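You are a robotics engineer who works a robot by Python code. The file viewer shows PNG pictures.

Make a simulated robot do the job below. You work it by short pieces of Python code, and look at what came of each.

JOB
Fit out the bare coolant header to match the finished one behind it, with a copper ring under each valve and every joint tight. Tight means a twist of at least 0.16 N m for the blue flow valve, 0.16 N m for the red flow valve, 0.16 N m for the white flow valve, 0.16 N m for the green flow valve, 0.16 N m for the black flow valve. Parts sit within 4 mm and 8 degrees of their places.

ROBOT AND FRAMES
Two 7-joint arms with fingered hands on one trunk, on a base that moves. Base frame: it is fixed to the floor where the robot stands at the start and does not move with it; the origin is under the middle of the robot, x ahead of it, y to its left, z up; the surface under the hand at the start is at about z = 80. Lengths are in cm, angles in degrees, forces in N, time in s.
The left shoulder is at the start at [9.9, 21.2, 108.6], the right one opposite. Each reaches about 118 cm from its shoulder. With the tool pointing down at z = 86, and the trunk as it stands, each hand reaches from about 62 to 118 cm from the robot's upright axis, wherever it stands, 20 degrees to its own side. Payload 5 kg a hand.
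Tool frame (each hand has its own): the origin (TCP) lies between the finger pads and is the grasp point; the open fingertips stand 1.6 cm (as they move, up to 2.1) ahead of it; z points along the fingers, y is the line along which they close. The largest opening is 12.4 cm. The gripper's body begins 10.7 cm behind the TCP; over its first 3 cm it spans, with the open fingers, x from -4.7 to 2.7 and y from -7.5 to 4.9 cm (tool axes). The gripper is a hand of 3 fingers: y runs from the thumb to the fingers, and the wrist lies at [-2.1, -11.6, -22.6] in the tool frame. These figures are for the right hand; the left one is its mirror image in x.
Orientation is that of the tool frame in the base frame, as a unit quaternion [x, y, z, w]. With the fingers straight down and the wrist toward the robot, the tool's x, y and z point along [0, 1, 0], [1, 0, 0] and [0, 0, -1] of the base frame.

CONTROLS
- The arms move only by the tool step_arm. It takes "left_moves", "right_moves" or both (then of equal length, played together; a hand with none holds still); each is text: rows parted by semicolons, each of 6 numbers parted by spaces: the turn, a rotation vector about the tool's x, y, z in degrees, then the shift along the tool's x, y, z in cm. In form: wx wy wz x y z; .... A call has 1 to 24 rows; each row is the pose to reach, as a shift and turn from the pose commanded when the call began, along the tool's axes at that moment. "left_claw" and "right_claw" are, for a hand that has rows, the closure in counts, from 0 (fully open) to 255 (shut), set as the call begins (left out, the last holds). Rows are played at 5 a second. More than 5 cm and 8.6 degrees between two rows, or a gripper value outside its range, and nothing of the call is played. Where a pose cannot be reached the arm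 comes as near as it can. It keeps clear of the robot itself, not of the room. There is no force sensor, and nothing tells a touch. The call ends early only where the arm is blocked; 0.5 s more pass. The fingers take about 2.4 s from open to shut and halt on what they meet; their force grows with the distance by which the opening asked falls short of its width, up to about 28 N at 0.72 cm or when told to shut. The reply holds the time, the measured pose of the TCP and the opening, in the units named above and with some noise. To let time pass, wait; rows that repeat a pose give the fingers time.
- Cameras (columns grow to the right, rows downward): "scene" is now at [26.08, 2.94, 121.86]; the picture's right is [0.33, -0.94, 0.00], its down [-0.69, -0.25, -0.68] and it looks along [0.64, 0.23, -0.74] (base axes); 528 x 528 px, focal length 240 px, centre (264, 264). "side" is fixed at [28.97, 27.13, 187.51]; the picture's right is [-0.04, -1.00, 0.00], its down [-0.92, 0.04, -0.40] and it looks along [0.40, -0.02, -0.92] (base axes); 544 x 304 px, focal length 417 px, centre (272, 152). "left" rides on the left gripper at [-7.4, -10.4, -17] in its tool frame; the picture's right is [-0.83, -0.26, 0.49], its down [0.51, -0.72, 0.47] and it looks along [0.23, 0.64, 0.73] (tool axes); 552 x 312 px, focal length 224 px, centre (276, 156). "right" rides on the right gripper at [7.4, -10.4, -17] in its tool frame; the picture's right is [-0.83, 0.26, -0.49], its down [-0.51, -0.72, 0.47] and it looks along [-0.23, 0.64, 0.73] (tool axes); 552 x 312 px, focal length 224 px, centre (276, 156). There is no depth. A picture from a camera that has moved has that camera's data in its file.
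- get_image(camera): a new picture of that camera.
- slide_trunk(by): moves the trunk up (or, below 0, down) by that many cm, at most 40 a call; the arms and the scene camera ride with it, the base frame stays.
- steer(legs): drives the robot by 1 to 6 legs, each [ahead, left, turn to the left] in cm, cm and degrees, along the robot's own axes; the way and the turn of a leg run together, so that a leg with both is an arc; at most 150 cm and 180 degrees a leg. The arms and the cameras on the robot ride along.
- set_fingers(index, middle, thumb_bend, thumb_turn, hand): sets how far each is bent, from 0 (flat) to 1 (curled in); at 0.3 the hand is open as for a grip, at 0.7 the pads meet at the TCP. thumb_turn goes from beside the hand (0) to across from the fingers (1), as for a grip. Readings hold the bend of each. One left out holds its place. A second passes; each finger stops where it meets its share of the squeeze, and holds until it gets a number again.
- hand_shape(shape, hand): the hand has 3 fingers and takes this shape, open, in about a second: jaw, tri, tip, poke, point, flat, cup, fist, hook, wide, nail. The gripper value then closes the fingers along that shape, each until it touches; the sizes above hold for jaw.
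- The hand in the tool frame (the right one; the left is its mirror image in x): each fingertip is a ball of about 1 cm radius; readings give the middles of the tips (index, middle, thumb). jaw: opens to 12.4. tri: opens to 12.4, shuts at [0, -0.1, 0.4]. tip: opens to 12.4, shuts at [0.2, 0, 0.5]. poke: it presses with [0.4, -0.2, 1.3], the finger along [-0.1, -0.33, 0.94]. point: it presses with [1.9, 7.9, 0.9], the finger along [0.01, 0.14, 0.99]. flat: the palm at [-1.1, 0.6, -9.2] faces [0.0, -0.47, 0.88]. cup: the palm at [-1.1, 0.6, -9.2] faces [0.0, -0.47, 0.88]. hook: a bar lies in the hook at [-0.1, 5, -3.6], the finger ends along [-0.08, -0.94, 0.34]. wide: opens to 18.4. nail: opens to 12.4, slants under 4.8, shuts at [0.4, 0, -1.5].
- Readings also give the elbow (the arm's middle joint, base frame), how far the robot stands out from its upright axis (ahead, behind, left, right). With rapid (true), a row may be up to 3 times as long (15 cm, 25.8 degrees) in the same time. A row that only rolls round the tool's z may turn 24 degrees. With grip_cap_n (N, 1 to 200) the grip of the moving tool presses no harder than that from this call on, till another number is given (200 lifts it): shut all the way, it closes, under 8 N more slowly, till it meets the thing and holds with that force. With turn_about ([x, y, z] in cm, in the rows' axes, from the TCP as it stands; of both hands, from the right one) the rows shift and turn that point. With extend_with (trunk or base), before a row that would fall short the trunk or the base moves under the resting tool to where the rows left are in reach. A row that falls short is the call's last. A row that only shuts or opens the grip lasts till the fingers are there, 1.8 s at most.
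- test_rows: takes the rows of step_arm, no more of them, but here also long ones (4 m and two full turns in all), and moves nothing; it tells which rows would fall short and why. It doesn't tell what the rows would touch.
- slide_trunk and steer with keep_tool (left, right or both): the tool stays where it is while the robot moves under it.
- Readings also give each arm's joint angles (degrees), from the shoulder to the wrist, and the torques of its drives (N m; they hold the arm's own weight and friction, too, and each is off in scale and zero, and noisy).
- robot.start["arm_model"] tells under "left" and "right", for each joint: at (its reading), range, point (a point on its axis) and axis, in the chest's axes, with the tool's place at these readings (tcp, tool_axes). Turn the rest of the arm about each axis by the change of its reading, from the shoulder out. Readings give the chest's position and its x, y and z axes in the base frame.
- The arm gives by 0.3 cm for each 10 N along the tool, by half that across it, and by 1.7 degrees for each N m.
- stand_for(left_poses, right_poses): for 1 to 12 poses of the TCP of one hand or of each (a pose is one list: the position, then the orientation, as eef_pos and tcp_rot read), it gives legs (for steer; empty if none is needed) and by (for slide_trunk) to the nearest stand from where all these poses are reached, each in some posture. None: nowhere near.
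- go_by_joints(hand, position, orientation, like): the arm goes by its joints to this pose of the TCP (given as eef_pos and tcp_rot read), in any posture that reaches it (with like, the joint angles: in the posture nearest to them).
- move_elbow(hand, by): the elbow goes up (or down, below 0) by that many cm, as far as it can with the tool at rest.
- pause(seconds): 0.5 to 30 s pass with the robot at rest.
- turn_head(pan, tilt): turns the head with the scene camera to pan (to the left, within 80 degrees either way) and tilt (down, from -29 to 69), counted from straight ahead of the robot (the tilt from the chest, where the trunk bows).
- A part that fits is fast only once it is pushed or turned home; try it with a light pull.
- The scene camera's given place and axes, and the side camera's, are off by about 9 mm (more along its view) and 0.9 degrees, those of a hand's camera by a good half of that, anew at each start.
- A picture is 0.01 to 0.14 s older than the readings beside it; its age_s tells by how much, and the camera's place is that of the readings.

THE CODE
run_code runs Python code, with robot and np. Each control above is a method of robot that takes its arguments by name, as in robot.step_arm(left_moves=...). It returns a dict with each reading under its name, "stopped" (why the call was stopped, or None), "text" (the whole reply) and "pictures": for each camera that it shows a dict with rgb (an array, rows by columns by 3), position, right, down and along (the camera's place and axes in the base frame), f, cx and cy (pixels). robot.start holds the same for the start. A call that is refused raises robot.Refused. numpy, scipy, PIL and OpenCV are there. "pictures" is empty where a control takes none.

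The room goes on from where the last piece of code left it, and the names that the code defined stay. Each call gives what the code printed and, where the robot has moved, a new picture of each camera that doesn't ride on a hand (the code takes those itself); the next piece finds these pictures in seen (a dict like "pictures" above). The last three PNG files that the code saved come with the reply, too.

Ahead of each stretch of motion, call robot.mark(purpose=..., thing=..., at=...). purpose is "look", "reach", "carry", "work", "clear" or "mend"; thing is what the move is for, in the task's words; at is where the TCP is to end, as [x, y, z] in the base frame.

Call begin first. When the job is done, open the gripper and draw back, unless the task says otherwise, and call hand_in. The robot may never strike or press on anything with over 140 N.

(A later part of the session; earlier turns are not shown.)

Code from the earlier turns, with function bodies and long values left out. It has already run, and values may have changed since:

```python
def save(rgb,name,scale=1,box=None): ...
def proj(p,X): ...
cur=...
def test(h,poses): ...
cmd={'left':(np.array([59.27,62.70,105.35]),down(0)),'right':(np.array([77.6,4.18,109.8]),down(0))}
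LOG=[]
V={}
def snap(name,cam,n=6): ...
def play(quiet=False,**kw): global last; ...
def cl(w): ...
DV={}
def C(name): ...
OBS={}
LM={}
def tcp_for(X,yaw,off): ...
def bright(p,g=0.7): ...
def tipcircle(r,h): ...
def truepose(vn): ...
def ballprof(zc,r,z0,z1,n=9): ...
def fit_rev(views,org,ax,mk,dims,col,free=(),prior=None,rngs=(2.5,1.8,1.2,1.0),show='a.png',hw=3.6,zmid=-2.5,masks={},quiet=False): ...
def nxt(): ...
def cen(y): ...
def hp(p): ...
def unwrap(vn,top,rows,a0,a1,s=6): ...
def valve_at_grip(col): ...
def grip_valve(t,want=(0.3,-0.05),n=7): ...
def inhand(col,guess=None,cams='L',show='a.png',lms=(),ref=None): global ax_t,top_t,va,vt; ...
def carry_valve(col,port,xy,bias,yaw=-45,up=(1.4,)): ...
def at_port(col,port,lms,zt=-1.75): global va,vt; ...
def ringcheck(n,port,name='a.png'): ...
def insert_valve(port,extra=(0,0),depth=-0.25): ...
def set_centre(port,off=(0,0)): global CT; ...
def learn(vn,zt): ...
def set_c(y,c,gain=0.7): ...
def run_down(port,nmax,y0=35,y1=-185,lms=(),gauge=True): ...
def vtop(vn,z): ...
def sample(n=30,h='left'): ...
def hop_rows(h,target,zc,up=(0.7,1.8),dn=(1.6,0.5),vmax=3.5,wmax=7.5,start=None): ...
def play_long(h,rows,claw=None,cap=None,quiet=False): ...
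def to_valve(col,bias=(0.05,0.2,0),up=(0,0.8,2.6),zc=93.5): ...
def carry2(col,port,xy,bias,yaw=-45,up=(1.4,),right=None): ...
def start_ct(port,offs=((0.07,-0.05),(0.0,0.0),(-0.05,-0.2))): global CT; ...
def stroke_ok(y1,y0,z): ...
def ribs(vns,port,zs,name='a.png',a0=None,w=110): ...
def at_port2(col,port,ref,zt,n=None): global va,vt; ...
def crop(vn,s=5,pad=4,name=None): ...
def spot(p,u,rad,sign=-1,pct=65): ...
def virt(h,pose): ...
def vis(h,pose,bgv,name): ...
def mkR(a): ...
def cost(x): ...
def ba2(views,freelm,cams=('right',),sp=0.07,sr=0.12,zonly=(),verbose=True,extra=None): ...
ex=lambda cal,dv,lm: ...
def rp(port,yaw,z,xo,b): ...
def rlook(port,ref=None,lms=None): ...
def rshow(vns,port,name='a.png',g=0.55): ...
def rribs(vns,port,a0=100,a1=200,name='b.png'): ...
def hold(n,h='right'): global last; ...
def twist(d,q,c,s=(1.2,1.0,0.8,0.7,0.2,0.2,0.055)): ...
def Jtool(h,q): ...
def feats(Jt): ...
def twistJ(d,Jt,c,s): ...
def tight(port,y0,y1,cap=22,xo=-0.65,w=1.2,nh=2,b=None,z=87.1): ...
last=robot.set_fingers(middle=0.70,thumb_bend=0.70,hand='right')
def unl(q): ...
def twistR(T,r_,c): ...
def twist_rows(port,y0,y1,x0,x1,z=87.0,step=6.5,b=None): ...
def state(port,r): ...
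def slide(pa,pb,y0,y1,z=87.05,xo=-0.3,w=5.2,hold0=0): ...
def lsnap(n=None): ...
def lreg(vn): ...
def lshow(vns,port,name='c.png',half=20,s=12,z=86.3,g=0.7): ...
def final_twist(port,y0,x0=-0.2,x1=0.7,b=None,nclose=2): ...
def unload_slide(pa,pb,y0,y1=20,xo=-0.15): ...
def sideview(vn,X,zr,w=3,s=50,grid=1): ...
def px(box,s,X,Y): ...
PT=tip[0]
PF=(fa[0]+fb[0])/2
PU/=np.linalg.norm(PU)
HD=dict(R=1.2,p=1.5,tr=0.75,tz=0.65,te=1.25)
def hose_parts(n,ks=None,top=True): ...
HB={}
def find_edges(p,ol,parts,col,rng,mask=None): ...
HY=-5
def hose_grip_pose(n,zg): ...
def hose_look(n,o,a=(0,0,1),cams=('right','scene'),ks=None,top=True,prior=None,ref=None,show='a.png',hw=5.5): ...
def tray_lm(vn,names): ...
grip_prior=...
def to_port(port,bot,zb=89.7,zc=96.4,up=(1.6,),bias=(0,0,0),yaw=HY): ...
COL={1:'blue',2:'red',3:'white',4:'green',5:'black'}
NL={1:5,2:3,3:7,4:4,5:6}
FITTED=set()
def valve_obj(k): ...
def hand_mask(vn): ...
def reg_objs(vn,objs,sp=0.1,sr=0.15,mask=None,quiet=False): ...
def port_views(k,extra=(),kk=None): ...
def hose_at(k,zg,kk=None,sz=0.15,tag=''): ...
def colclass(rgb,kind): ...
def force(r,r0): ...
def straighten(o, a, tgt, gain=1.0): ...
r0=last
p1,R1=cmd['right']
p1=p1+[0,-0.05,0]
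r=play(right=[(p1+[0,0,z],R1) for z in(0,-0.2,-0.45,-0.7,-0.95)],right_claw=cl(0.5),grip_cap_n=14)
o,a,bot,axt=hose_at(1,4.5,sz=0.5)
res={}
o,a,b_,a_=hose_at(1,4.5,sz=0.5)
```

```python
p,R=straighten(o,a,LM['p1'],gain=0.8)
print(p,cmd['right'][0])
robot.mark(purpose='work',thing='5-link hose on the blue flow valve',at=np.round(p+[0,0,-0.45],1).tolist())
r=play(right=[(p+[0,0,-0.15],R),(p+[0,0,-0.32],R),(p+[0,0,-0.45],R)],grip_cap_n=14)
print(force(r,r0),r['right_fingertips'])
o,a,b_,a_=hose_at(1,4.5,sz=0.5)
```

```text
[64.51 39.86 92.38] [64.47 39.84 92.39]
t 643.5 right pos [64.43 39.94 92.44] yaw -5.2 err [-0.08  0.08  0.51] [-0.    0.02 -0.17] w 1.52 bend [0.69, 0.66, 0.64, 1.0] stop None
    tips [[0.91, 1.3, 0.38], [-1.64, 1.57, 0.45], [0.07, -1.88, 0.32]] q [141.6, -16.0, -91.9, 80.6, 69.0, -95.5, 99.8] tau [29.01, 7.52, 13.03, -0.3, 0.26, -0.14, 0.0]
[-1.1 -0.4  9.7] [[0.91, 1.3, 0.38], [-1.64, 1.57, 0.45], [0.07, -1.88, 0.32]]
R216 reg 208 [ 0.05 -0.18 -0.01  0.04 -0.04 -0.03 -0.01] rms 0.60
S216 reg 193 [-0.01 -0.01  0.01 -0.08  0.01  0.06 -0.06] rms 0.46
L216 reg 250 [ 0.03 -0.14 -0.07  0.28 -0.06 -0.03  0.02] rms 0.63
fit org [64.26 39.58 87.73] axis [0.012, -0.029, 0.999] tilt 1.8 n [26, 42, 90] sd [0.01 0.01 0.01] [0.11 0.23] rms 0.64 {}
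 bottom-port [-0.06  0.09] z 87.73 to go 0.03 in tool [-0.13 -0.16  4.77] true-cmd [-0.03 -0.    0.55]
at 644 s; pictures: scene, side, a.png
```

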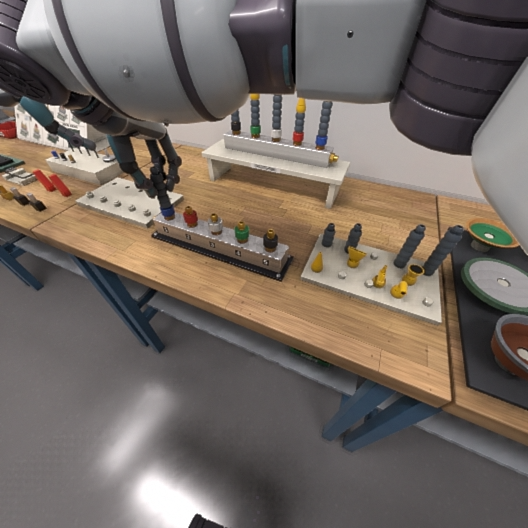

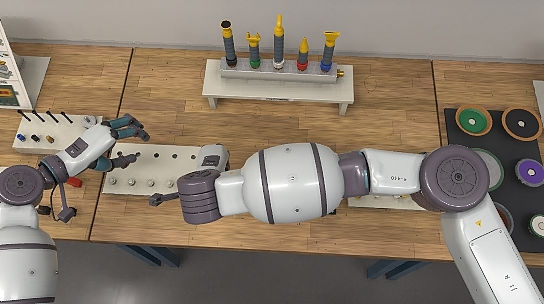

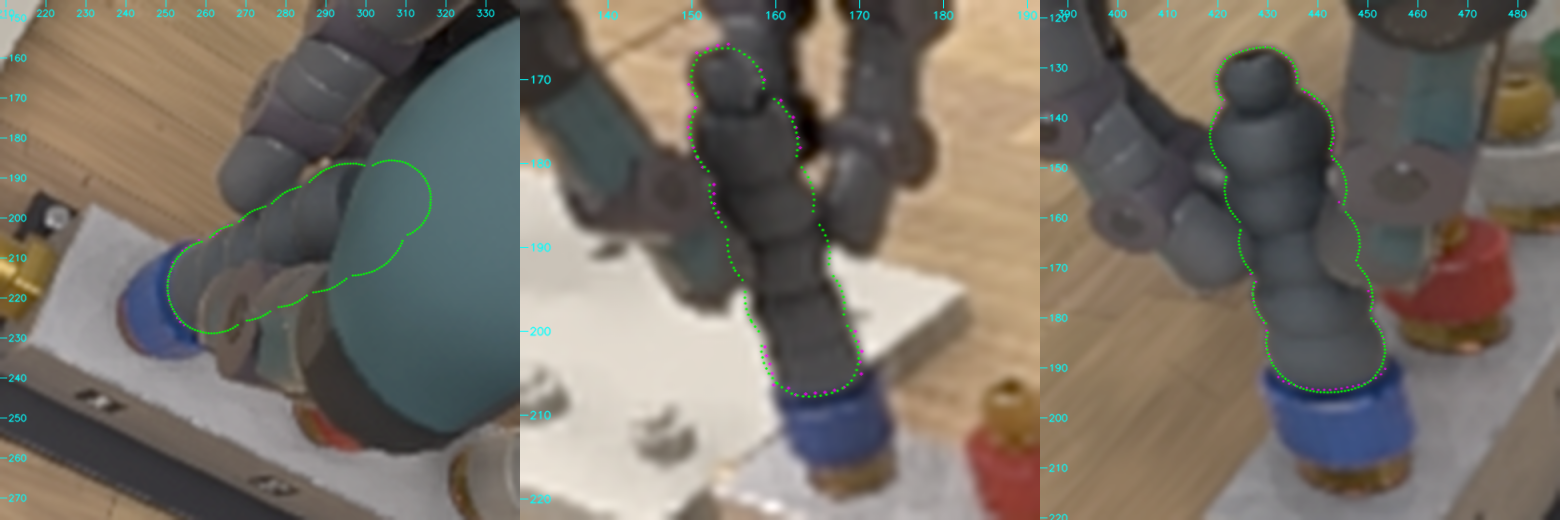

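```python
p,R=cmd['right']
robot.mark(purpose='work',thing='5-link hose: light pull to try it',at=np.round(p+[0,0,0.9],1).tolist())
r=play(right=[(p+[0,0,0.5],R),(p+[0,0,0.9],R)])
print(force(r,r0),r['right_fingertips'])
o,a,b_,a_=hose_at(1,4.5,sz=0.5)
```

```text
t 644.4 right pos [64.29 39.91 92.52] yaw -5.2 err [-0.22  0.05 -0.31] [ 0.    0.18 -0.17] w 1.47 bend [0.68, 0.65, 0.65, 1.0] stop None
    tips [[0.79, 1.35, 0.4], [-1.5, 1.73, 0.5], [0.07, -1.88, 0.32]] q [141.7, -15.9, -91.6, 80.7, 69.1, -95.7, 99.7] tau [36.67, 8.78, 17.75, -1.62, -1.48, -0.37, 0.35]
[-0.9  0.6 -2.5] [[0.79, 1.35, 0.4], [-1.5, 1.73, 0.5], [0.07, -1.88, 0.32]]
R217 reg 205 [ 0.02 -0.02  0.05 -0.06 -0.02 -0.05  0.02] rms 0.62
S217 reg 192 [-0.01 -0.    0.   -0.09  0.01  0.08 -0.03] rms 0.44
L217 reg 251 [ 0.1  -0.11 -0.02  0.16 -0.07  0.07 -0.02] rms 0.61
fit org [64.26 39.6  87.78] axis [0.012, -0.031, 0.999] tilt 1.9 n [26, 49, 89] sd [0.01 0.01 0.01] [0.12 0.22] rms 0.67 {}
 bottom-port [-0.06  0.11] z 87.78 to go 0.08 in tool [-0.11 -0.15  4.84] true-cmd [-0.02  0.01 -0.22]
at 644 s; pictures: scene, side, a.png
```

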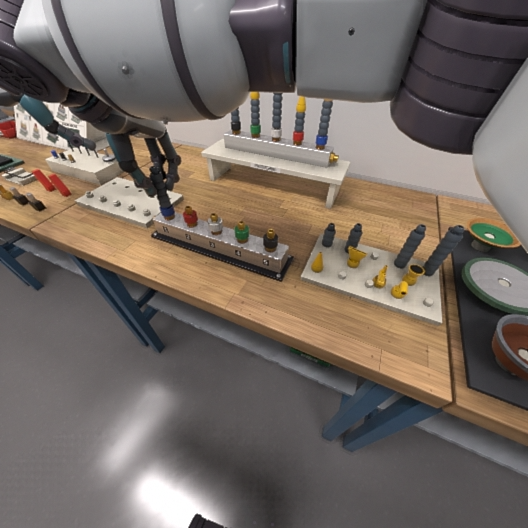

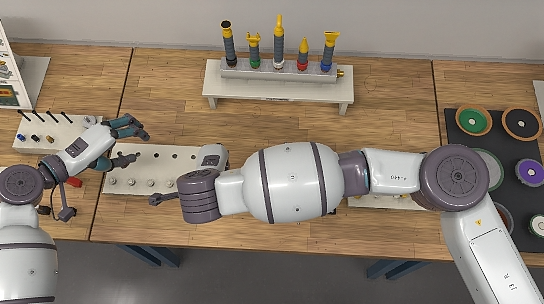

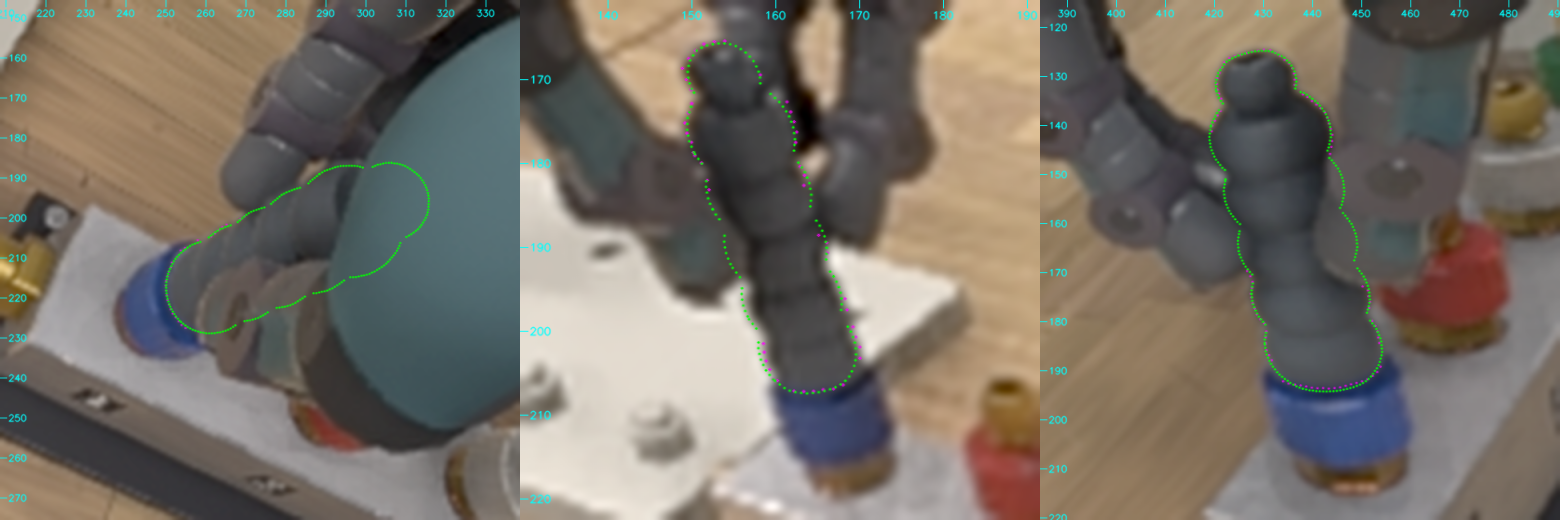

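```python
p,R=cmd['right']
r=play(right=[(p+[0,0,0.3],R)])
print(force(r,r0),r['right_fingertips'])
o,a,b_,a_=hose_at(1,4.5,sz=0.5)
```

```text
t 645.1 right pos [64.45 40.02 92.59] yaw -5.2 err [-0.06  0.16 -0.54] [ 0.    0.18 -0.17] w 1.24 bend [0.68, 0.66, 0.65, 1.0] stop None
    tips [[0.87, 1.33, 0.53], [-1.56, 1.52, 0.55], [-0.01, -1.9, 0.39]] q [141.8, -15.9, -91.5, 80.6, 69.1, -95.8, 99.6] tau [41.11, 10.98, 21.12, -1.31, -1.89, -0.2, 0.37]
[-0.9 -0.8 -9.7] [[0.87, 1.33, 0.53], [-1.56, 1.52, 0.55], [-0.01, -1.9, 0.39]]
R218 reg 206 [ 0.02 -0.07  0.05  0.06 -0.06 -0.08  0.05] rms 0.59
S218 reg 192 [-0.02 -0.01  0.01 -0.09  0.    0.08 -0.03] rms 0.46
L218 reg 251 [ 0.1  -0.09 -0.02  0.16 -0.08  0.07  0.01] rms 0.61
fit org [64.27 39.6  87.77] axis [0.014, -0.028, 1.0] tilt 1.8 n [29, 40, 92] sd [0.01 0.01 0.01] [0.11 0.22] rms 0.60 {}
 bottom-port [-0.05  0.12] z 87.77 to go 0.07 in tool [-0.13 -0.16  4.97] true-cmd [-0.    0.04 -0.4 ]
at 645 s; pictures: scene, side, a.png
```

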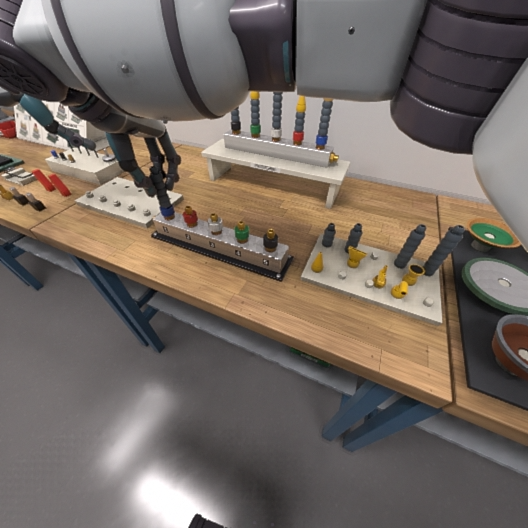

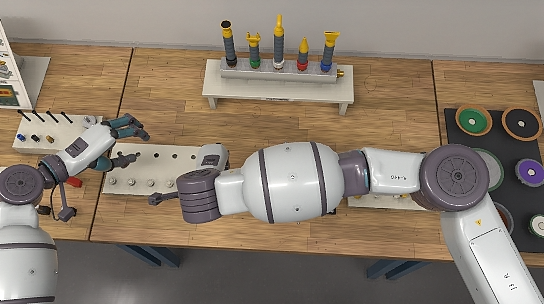

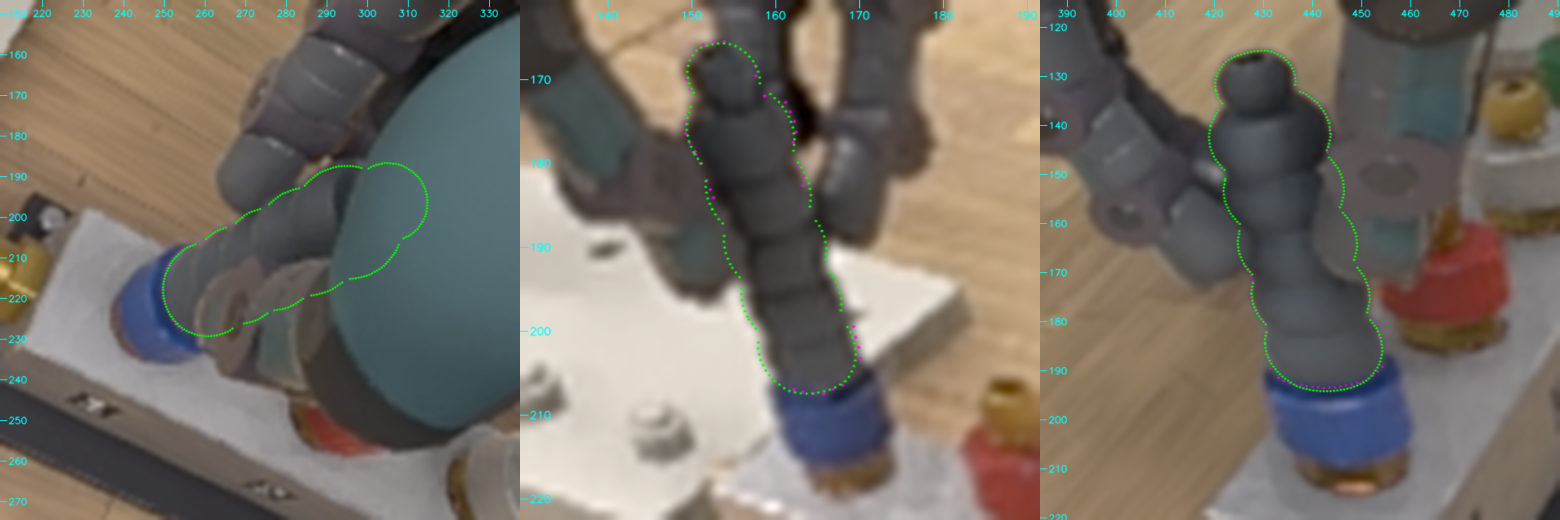

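```python
FITTED.add(1)
p,R=cmd['right']
robot.mark(purpose='clear',thing='5-link hose',at=np.round(p+[0,0,5],1).tolist())
p1=p+[0,0,-0.55]
r=play(right=[(p1,R),(p1,R),(p1,R)],right_claw=cl(4.2),grip_cap_n=14)
print(r['right_fingertips'])
o,a,b_,a_=hose_at(1,4.5,sz=5)
```

```text
t 646.2 right pos [64.48 39.92 92.51] yaw -5.2 err [-0.03  0.06 -0.07] [-0.08  0.11 -0.17] w 3.13 bend [0.59, 0.59, 0.6, 1.0] stop None
    tips [[0.97, 2.69, 0.55], [-1.56, 2.71, 0.51], [-0.01, -2.74, 0.42]] q [141.6, -16.0, -91.6, 80.7, 68.9, -95.8, 99.7] tau [33.68, 7.72, 15.67, -1.17, -0.88, -0.1, 0.13]
[[0.97, 2.69, 0.55], [-1.56, 2.71, 0.51], [-0.01, -2.74, 0.42]]
R219 reg 205 [-0.   -0.06  0.02  0.01 -0.02 -0.01 -0.05] rms 0.56
S219 reg 187 [-0.03 -0.01  0.01 -0.06  0.02  0.06 -0.04] rms 0.44
L219 reg 198 [ 0.12 -0.08  0.01  0.17 -0.08  0.   -0.  ] rms 0.60
fit org [64.27 39.58 87.81] axis [0.011, -0.023, 1.0] tilt 1.4 n [26, 37, 124] sd [0.01 0.01 0.01] [0.11 0.23] rms 0.62 {}
 bottom-port [-0.05  0.1 ] z 87.81 to go 0.11 in tool [-0.11 -0.1   4.77] true-cmd [-0.06 -0.   -0.01]
at 646 s; pictures: scene, side, a.png
```

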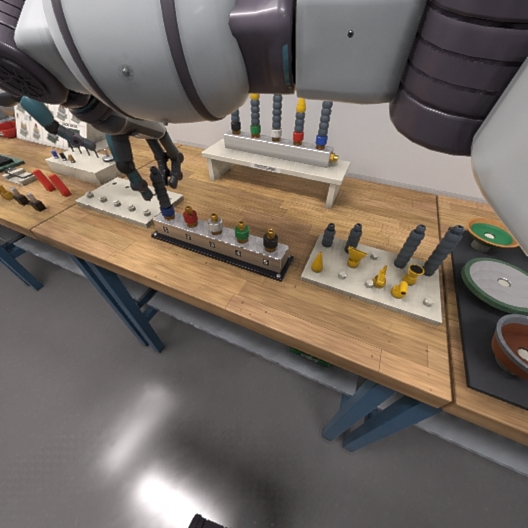

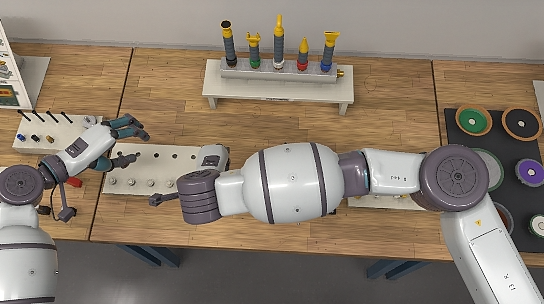

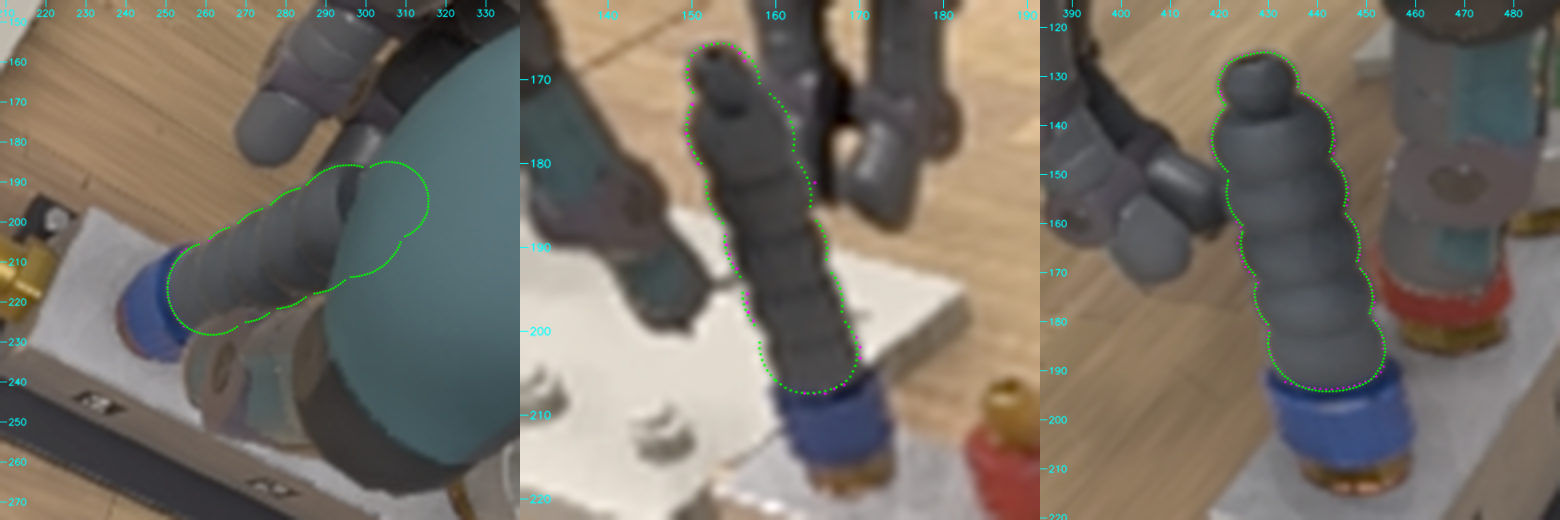

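```python
g=hose_grip_pose(3,3.0);print(g[0])
rows=hop_rows('right',g,98.0,up=(1.2,3.4,5.6),dn=(4.6,2.3,0.7),vmax=4.0)
cur['right']=cmd['right'];print(len(rows),test('right',rows))
print(np.array([r_[0] for r_ in rows]))
robot.mark(purpose='reach',thing='3-link hose',at=np.round(g[0],1).tolist())
r=play(right=rows,right_claw=cl(4.2))
k=nxt();snap('R%d'%k,'right',12);snap('S%d'%k,'scene',12);snap('L%d'%k,'left',12)
tray_lm('R%d'%k,['h3','h4','cone','twa','twb'])
save(bright(C('R%d'%k))['rgb'],'b.png',2)
```

```text
[71.29  3.72 84.5 ]
18 every row is in reach
right fingertips at the last pose, as now bent (base frame): [[74.3, 4.4, 84.0], [74.1, 1.9, 84.1], [68.1, 4.0, 84.1]]
[[64.51 39.86 93.78]
 [64.51 39.86 95.98]
 [64.51 39.86 98.18]
 [64.95 37.52 98.73]
 [65.68 33.64 98.65]
 [66.4  29.77 98.57]
 [67.13 25.9  98.48]
 [67.85 22.03 98.4 ]
 [68.58 18.16 98.31]
 [69.3  14.29 98.23]
 [70.03 10.41 98.15]
 [70.76  6.54 98.04]
 [71.18  4.28 95.17]
 [71.27  3.77 91.27]
 [71.29  3.72 89.1 ]
 [71.29  3.72 86.8 ]
 [71.29  3.72 85.2 ]
 [71.29  3.72 84.5 ]]
t 650.4 right pos [71.2   3.66 84.57] yaw -4.9 err [-0.09 -0.06  0.07] [-0.24  0.09  0.06] w 4.17 bend [0.56, 0.56, 0.57, 1.0] stop None
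    tips [[0.79, 3.05, 0.45], [-1.63, 3.11, 0.39], [0.05, -3.15, 0.44]] q [134.2, 28.9, -96.5, 116.5, 57.0, -87.0, 94.8] tau [37.58, 1.47, 18.4, 0.78, -0.99, 0.2, 0.38]
R220 {'h3': [-2.18, -1.06], 'h4': [10.12, 11.88]} [-0.04 -0.16  0.07  0.01 -0.   -0.  ] {'h3': [0.3, 0.1]}
at 650 s; pictures: scene, side, b.png
```

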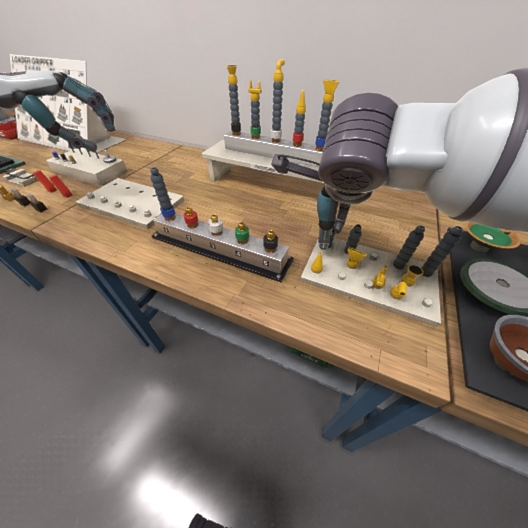

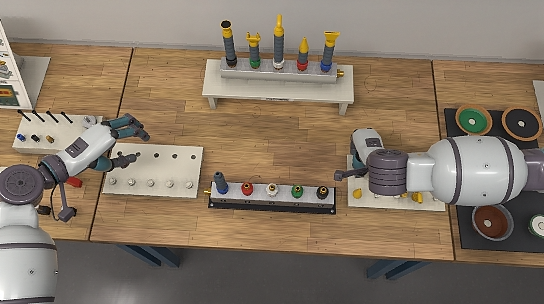

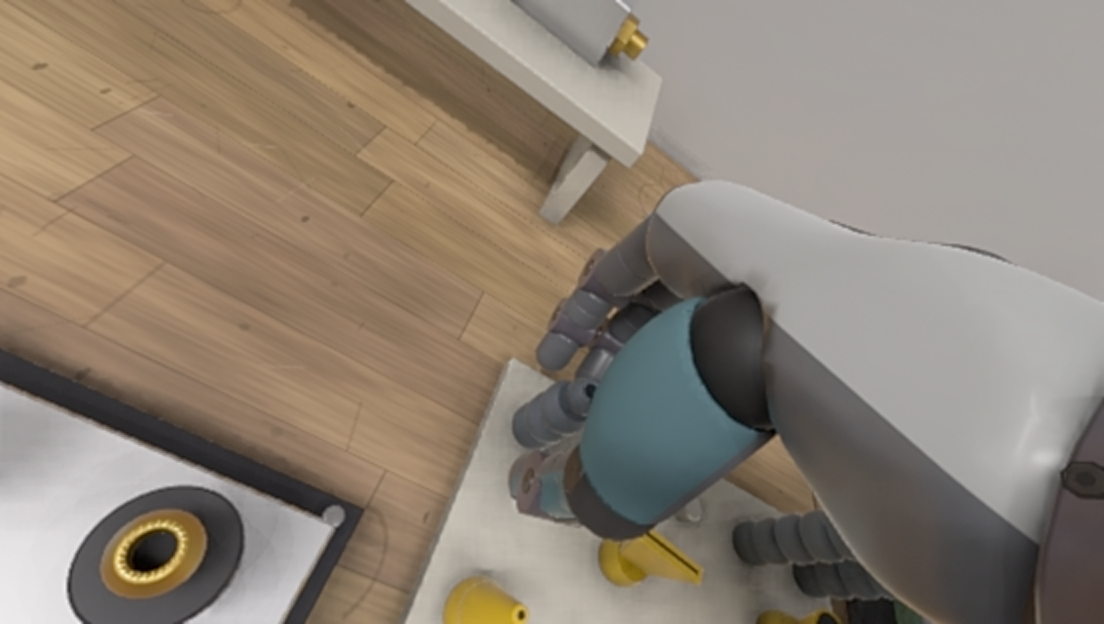

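```python
vn='R%d'%k
for key in [(vn,'h3')]: OBS.pop(key,None)
DV.pop(vn,None)
print(proj(C(vn),LM['cone']))
reg_objs(vn,[valve_obj(5)])
print(DV.get(vn))
o,a,_=fit_rev([vn],HB[3],[0,0,1.],hose_parts(3),HD,'hose',prior=lambda o,a:np.r_[(o[2]-81.05)/0.05,a[:2]/0.01],hw=5,zmid=2.5,masks={vn:hand_mask(vn)})
pm,Rm=truepose(vn);print('hose in tool',Rm.T@(o+a*3-pm),o-HB[3])
```

```text
[262.05 307.94]
R220 reg 69 [ 0.02 -0.07  0.04  0.04 -0.06  0.02 -0.16] rms 0.75
[ 0.02 -0.07  0.04  0.04 -0.06  0.02]
fit org [71.23  3.5  81.05] axis [-0.001, -0.001, 1.0] tilt 0.1 n [17] sd [0.04 0.02 0.05] [0.55 0.53] rms 0.28 {}
hose in tool [-0.11 -0.02  0.5 ] [0.02 0.12 0.01]
at 650 s; pictures: a.png
```

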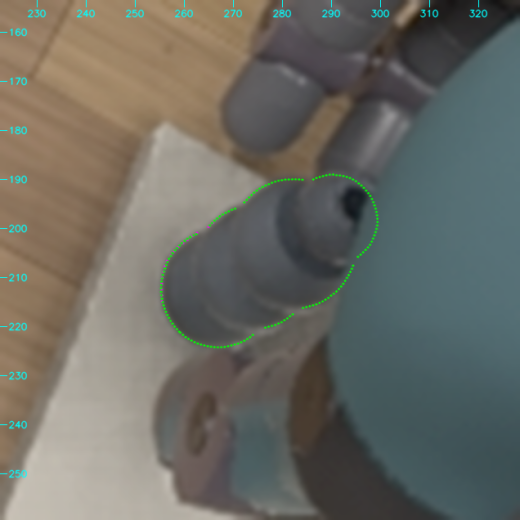

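```python
p,R=cmd['right'];p1=p+R@np.array([0.15,0,0])
r=play(right=[(p1,R)]*4,right_claw=cl(0.8),grip_cap_n=8)
print(tipcircle(r,'right'))
```

```text
t 651.7 right pos [71.24  3.75 84.45] yaw -5.0 err [-0.06 -0.12 -0.05] [-0.24  0.09 -0.03] w 1.92 bend [0.65, 0.64, 0.64, 1.0] stop None
    tips [[0.88, 1.81, 0.39], [-1.64, 2.04, 0.55], [-0.02, -1.76, 0.27]] q [134.2, 28.7, -96.4, 116.5, 57.0, -87.1, 94.9] tau [36.84, -0.64, 17.11, 1.03, -1.03, 0.07, 0.19]
(array([-0.53,  0.27]), np.float64(2.0908231570685096))
at 652 s; pictures: scene, side
```

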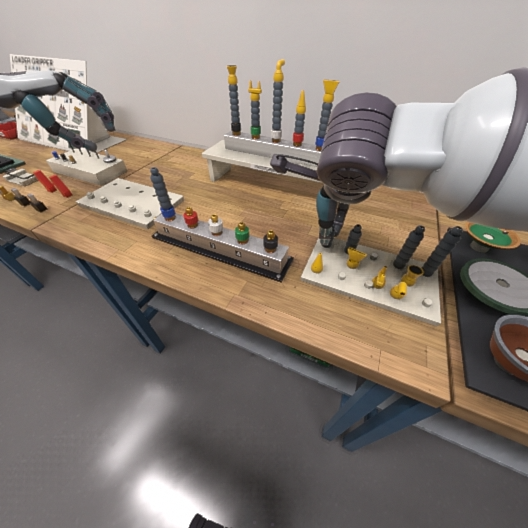

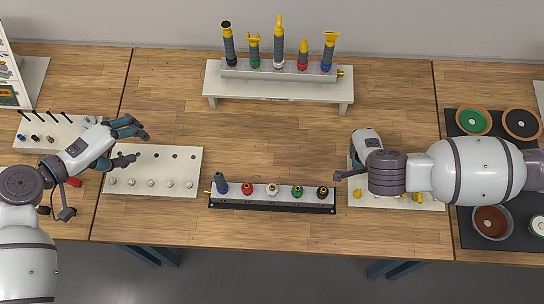

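```python
for L in LOG[-16:]:
    r_=L[0];print(r_['t'],r_['right_eef_pos'],r_['right_grip_width'],r_['right_fingertips'],L[2].get('right_claw'),L[2].get('grip_cap_n'))
k=nxt();vn='R%d'%k;snap(vn,'right',12)
print(V[vn]['r']['right_fingertips'],V[vn]['r']['t'])
reg_objs(vn,[valve_obj(5)])
o,a,_=fit_rev([vn],o,a,hose_parts(3),HD,'hose',prior=grip_prior(vn,3.0),hw=5,zmid=2.5,masks={vn:hand_mask(vn)})
pm,Rm=truepose(vn);bot=Rm.T@(o-pm);axt=Rm.T@a;print(bot,axt)
```

```text
620.6 [64.07, 39.99, 86.86] 1.96 [[0.98, 1.6, 0.37], [-1.6, 2.29, 0.5], [-0.6, -1.98, 0.17]] None None
625.0 [61.97, 14.3, 87.03] 4.27 [[0.83, 3.11, 0.48], [-1.55, 3.15, 0.55], [-0.05, -3.2, 0.39]] 169 None
628.1 [61.83, 13.57, 86.98] 1.93 [[1.07, 2.28, 0.54], [-1.56, 1.26, 0.36], [0.24, -1.96, 0.31]] 249 28
628.8 [61.79, 13.67, 87.03] 1.9 [[0.99, 2.31, 0.49], [-1.57, 1.39, 0.24], [0.12, -2.0, 0.34]] None None
633.4 [70.25, -6.49, 85.94] 3.95 [[0.8, 2.99, 0.53], [-1.45, 2.89, 0.53], [-0.04, -3.05, 0.32]] 175 20
634.7 [70.43, -6.6, 85.96] 1.49 [[0.86, 1.49, 0.53], [-1.53, 1.83, 0.49], [0.07, -2.0, 0.43]] 239 8
636.0 [70.39, -6.77, 89.61] 1.54 [[0.86, 1.49, 0.53], [-1.61, 1.61, 0.44], [0.06, -1.98, 0.27]] None None
640.0 [64.48, 39.94, 94.58] 1.29 [[0.91, 1.42, 0.46], [-1.5, 1.62, 0.5], [-0.04, -1.96, 0.33]] None None
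641.2 [64.51, 39.99, 93.34] 1.28 [[0.91, 1.42, 0.46], [-1.5, 1.62, 0.5], [-0.04, -1.96, 0.33]] None None
642.7 [64.46, 39.91, 92.6] 1.57 [[0.76, 1.36, 0.38], [-1.5, 1.62, 0.5], [0.07, -1.88, 0.32]] 245 14
643.5 [64.43, 39.94, 92.44] 1.52 [[0.91, 1.3, 0.38], [-1.64, 1.57, 0.45], [0.07, -1.88, 0.32]] None 14
644.4 [64.29, 39.91, 92.52] 1.47 [[0.79, 1.35, 0.4], [-1.5, 1.73, 0.5], [0.07, -1.88, 0.32]] None None
645.1 [64.45, 40.02, 92.59] 1.24 [[0.87, 1.33, 0.53], [-1.56, 1.52, 0.55], [-0.01, -1.9, 0.39]] None None
646.2 [64.48, 39.92, 92.51] 3.13 [[0.97, 2.69, 0.55], [-1.56, 2.71, 0.51], [-0.01, -2.74, 0.42]] 169 14
650.4 [71.2, 3.66, 84.57] 4.17 [[0.79, 3.05, 0.45], [-1.63, 3.11, 0.39], [0.05, -3.15, 0.44]] 169 None
651.7 [71.24, 3.75, 84.45] 1.92 [[0.88, 1.81, 0.39], [-1.64, 2.04, 0.55], [-0.02, -1.76, 0.27]] 239 8
[[0.88, 1.81, 0.39], [-1.64, 2.04, 0.55], [-0.02, -1.76, 0.27]] 651.7
R221 reg 105 [-0.06 -0.04  0.01 -0.19  0.07  0.04 -0.44] rms 0.71
fit org [71.31  3.46 81.01] axis [0.035, -0.026, 0.999] tilt 2.5 n [15] sd [0.06 0.04 0.09] [1.32 1.16] rms 0.74 {}
[-0.26  0.08  3.61] [-0.03  0.04 -1.  ]
at 652 s; pictures: a.png
```

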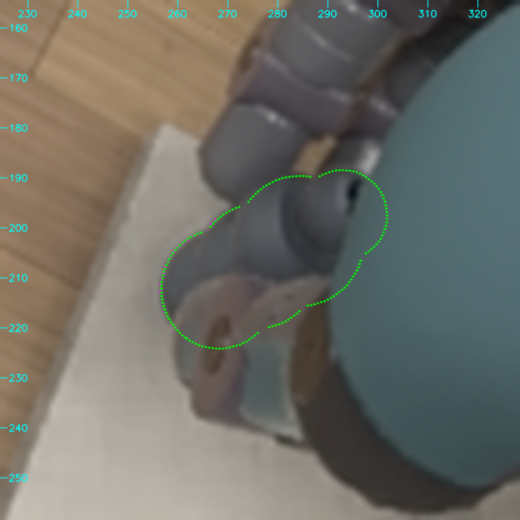

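```python
bot=np.array([-0.3,0.0,3.5]);axt=np.array([0,0,-1.])
g=tcp_for(np.r_[LM['p2'][:2],89.7],HY,bot)
robot.mark(purpose='carry',thing='3-link hose to the red flow valve',at=np.round(g[0]-[0,0,1.95],1).tolist())
r=to_port('p2',bot,zb=89.7,zc=95.0,up=(0.2,1.5,3.6))
r0=r
print(tipcircle(r,'right'))
o,a,bot,axt=hose_at(2,3.0)
```

```text
t 655.3 right pos [63.59 33.44 93.27] yaw -4.9 err [-0.2   0.04  0.07] [-0.24  0.09  0.06] w 1.9 bend [0.66, 0.64, 0.65, 1.0] stop None
    tips [[0.86, 1.71, 0.38], [-1.54, 1.87, 0.33], [-0.02, -1.76, 0.27]] q [141.2, -7.0, -90.4, 93.4, 67.8, -96.8, 103.6] tau [35.0, 6.8, 16.86, -1.59, -0.94, 0.01, 0.34]
(array([-0.45,  0.19]), np.float64(2.0006659189703275))
R222 reg 191 [ 0.12 -0.06 -0.08  0.03 -0.07 -0.09  0.12] rms 0.58
S222 reg 190 [-0.03 -0.02  0.01 -0.04  0.02  0.05  0.  ] rms 0.43
L222 reg 265 [ 0.09 -0.1  -0.01  0.15 -0.09  0.08  0.01] rms 0.64
fit org [63.72 33.08 89.65] axis [0.03, -0.045, 0.999] tilt 3.1 n [15, 16, 67] sd [0.01 0.02 0.01] [0.24 0.56] rms 0.60 {}
 bottom-port [-0.04 -0.02] z 89.65 to go 1.95 in tool [-0.24  0.04  3.54] true-cmd [-0.08 -0.07 -0.01]
at 655 s; pictures: scene, side, a.png
```

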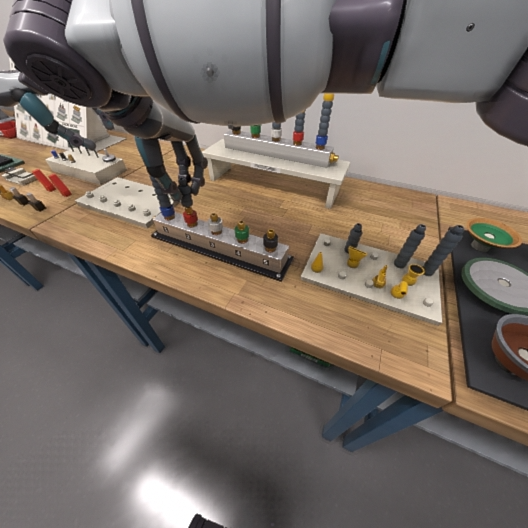

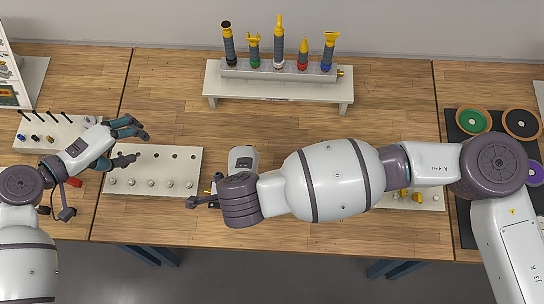

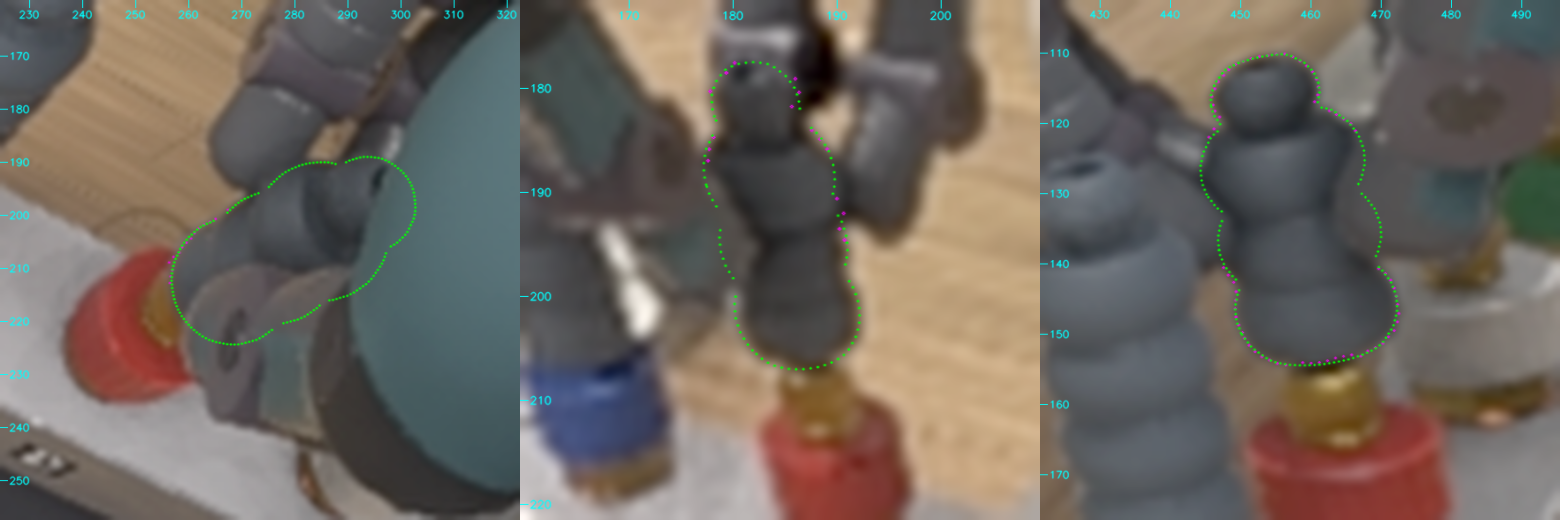

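```python
p,R=straighten(o,a,LM['p2'],gain=0.9);print(p-cmd['right'][0])
tg=o[2]-87.72
r=play(right=[(p+[0,0,-0.3],R),(p+[0,0,-0.85],R),(p+[0,0,-1.35],R)]);print(force(r,r0))
robot.mark(purpose='work',thing='3-link hose on the red flow valve',at=np.round(p+[0,0,-tg],1).tolist())
if abs(force(r,r0)[2])<5:
    r=play(right=[(p+[0,0,-1.75],R),(p+[0,0,-tg-0.15],R),(p+[0,0,-tg-0.45],R)],right_claw=cl(0.5),grip_cap_n=12);print(force(r,r0))
o,a,b_,a_=hose_at(2,3.0,sz=0.5)
```

```text
[-0.06  0.17 -0.02]
t 656.4 right pos [63.66 33.63 91.92] yaw -5.0 err [-0.07  0.06  0.09] [-0.04  0.01 -0.03] w 1.9 bend [0.66, 0.64, 0.65, 1.0] stop None
    tips [[0.86, 1.71, 0.38], [-1.54, 1.87, 0.33], [-0.02, -1.76, 0.27]] q [141.2, -8.6, -92.0, 92.9, 66.5, -97.7, 103.9] tau [35.17, 5.26, 16.25, -1.85, -0.86, -0.08, 0.19]
[-0.5 -0.   0.6]
t 657.4 right pos [63.7  33.67 91.28] yaw -5.1 err [-0.03  0.1   0.47] [-0.04 -0.15 -0.1 ] w 1.83 bend [0.66, 0.64, 0.65, 1.0] stop None
    tips [[0.8, 1.54, 0.43], [-1.54, 1.87, 0.33], [0.0, -1.6, 0.3]] q [141.6, -8.6, -93.4, 93.0, 66.8, -96.5, 104.7] tau [31.39, 5.67, 14.44, -1.23, -0.33, 0.38, 0.15]
[0.6 0.1 5.9]
R223 reg 199 [ 0.08  0.19  0.04  0.05 -0.03 -0.01  0.15] rms 0.54
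S223 reg 155 [-0.03 -0.01 -0.   -0.01  0.03  0.01 -0.09] rms 0.39
L223 reg 135 [-0.05 -0.02 -0.09  0.19 -0.   -0.03 -0.08] rms 0.53
fit org [63.75 33.21 87.83] axis [0.014, -0.037, 0.999] tilt 2.3 n [13, 21, 63] sd [0.02 0.02 0.02] [0.23 0.46] rms 0.57 {}
 bottom-port [-0.01  0.11] z 87.83 to go 0.13 in tool [-0.2   0.    3.34] true-cmd [-0.06 -0.03  0.36]
at 657 s; pictures: scene, side, a.png
```

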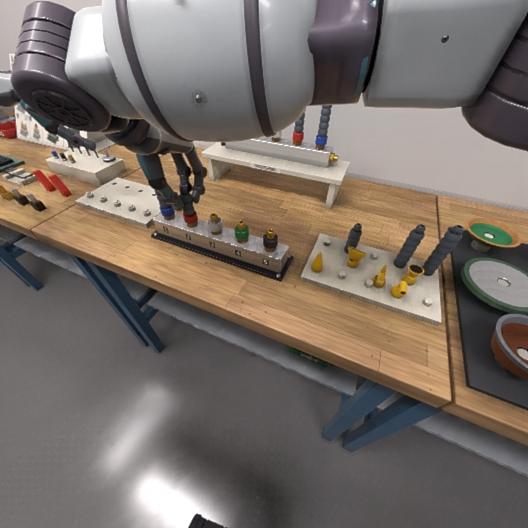

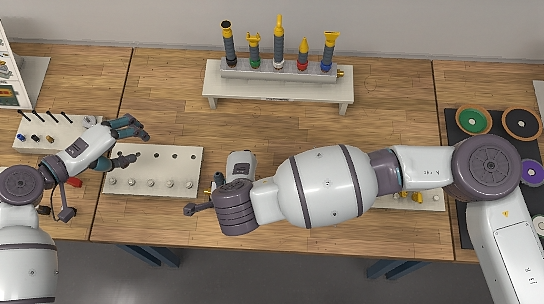

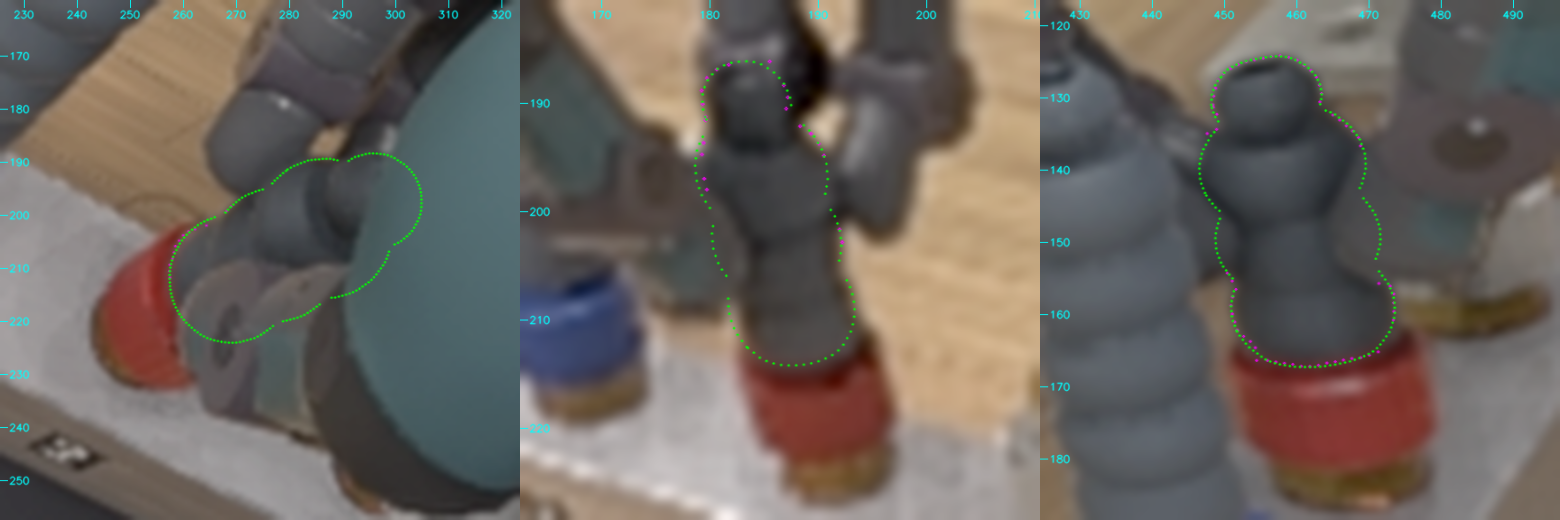

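```python
p,R=cmd['right']
r=play(right=[(p+[0,0,-0.3],R)],grip_cap_n=14);print(force(r,r0))
o,a,b_,a_=hose_at(2,3.0,sz=0.5)
robot.mark(purpose='work',thing='3-link hose: light pull to try it',at=np.round(p+[0,0,0.9],1).tolist())
r=play(right=[(p+[0,0,0.4],R),(p+[0,0,0.9],R)]);print(force(r,r0))
o,a,b_,a_=hose_at(2,3.0,sz=0.5)
```

```text
t 658.0 right pos [63.47 33.58 91.  ] yaw -5.2 err [-0.26  0.01  0.49] [ 0.03 -0.24 -0.19] w 1.7 bend [0.67, 0.64, 0.65, 1.0] stop None
    tips [[0.9, 1.67, 0.44], [-1.54, 1.87, 0.33], [-0.03, -1.49, 0.29]] q [141.5, -8.6, -93.4, 93.2, 66.7, -96.5, 104.8] tau [28.0, 5.34, 13.53, 0.77, 0.27, 0.14, 0.06]
[-0.5 -1.   8.5]
R224 reg 204 [ 0.07 -0.01 -0.04 -0.02  0.   -0.04  0.12] rms 0.57
S224 reg 155 [-0.01 -0.   -0.   -0.05  0.02  0.03 -0.08] rms 0.39
L224 reg 138 [-0.04 -0.03 -0.09  0.21 -0.01 -0.02 -0.05] rms 0.49
fit org [63.74 33.23 87.84] axis [0.014, -0.037, 0.999] tilt 2.3 n [9, 17, 60] sd [0.02 0.02 0.02] [0.22 0.48] rms 0.55 {}
 bottom-port [-0.03  0.13] z 87.84 to go 0.14 in tool [-0.16  0.02  3.27] true-cmd [-0.1  -0.04  0.59]
t 658.9 right pos [63.5  33.56 91.31] yaw -4.9 err [-0.23 -0.01 -0.4 ] [-0.04  0.01  0.06] w 1.54 bend [0.66, 0.64, 0.66, 1.0] stop None
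    tips [[0.93, 1.54, 0.54], [-1.6, 1.84, 0.5], [-0.06, -1.58, 0.25]] q [141.6, -8.5, -92.9, 93.1, 67.0, -96.8, 104.4] tau [38.86, 8.8, 20.85, -1.92, -2.0, -0.37, 0.36]
[-0.8  0.4 -8.6]
R225 reg 194 [-0.   -0.07 -0.    0.02 -0.01 -0.09  0.14] rms 0.55
S225 reg 163 [-0.01  0.01 -0.01 -0.06  0.03  0.04 -0.04] rms 0.40
L225 reg 149 [ 0.11 -0.04 -0.01  0.2  -0.08 -0.02 -0.02] rms 0.55
fit org [63.75 33.23 87.81] axis [0.01, -0.039, 0.999] tilt 2.3 n [11, 13, 64] sd [0.02 0.02 0.02] [0.23 0.55] rms 0.59 {}
 bottom-port [-0.01  0.13] z 87.81 to go 0.11 in tool [-0.17  0.    3.52] true-cmd [-0.06 -0.02 -0.38]
at 659 s; pictures: scene, side, a.png
```

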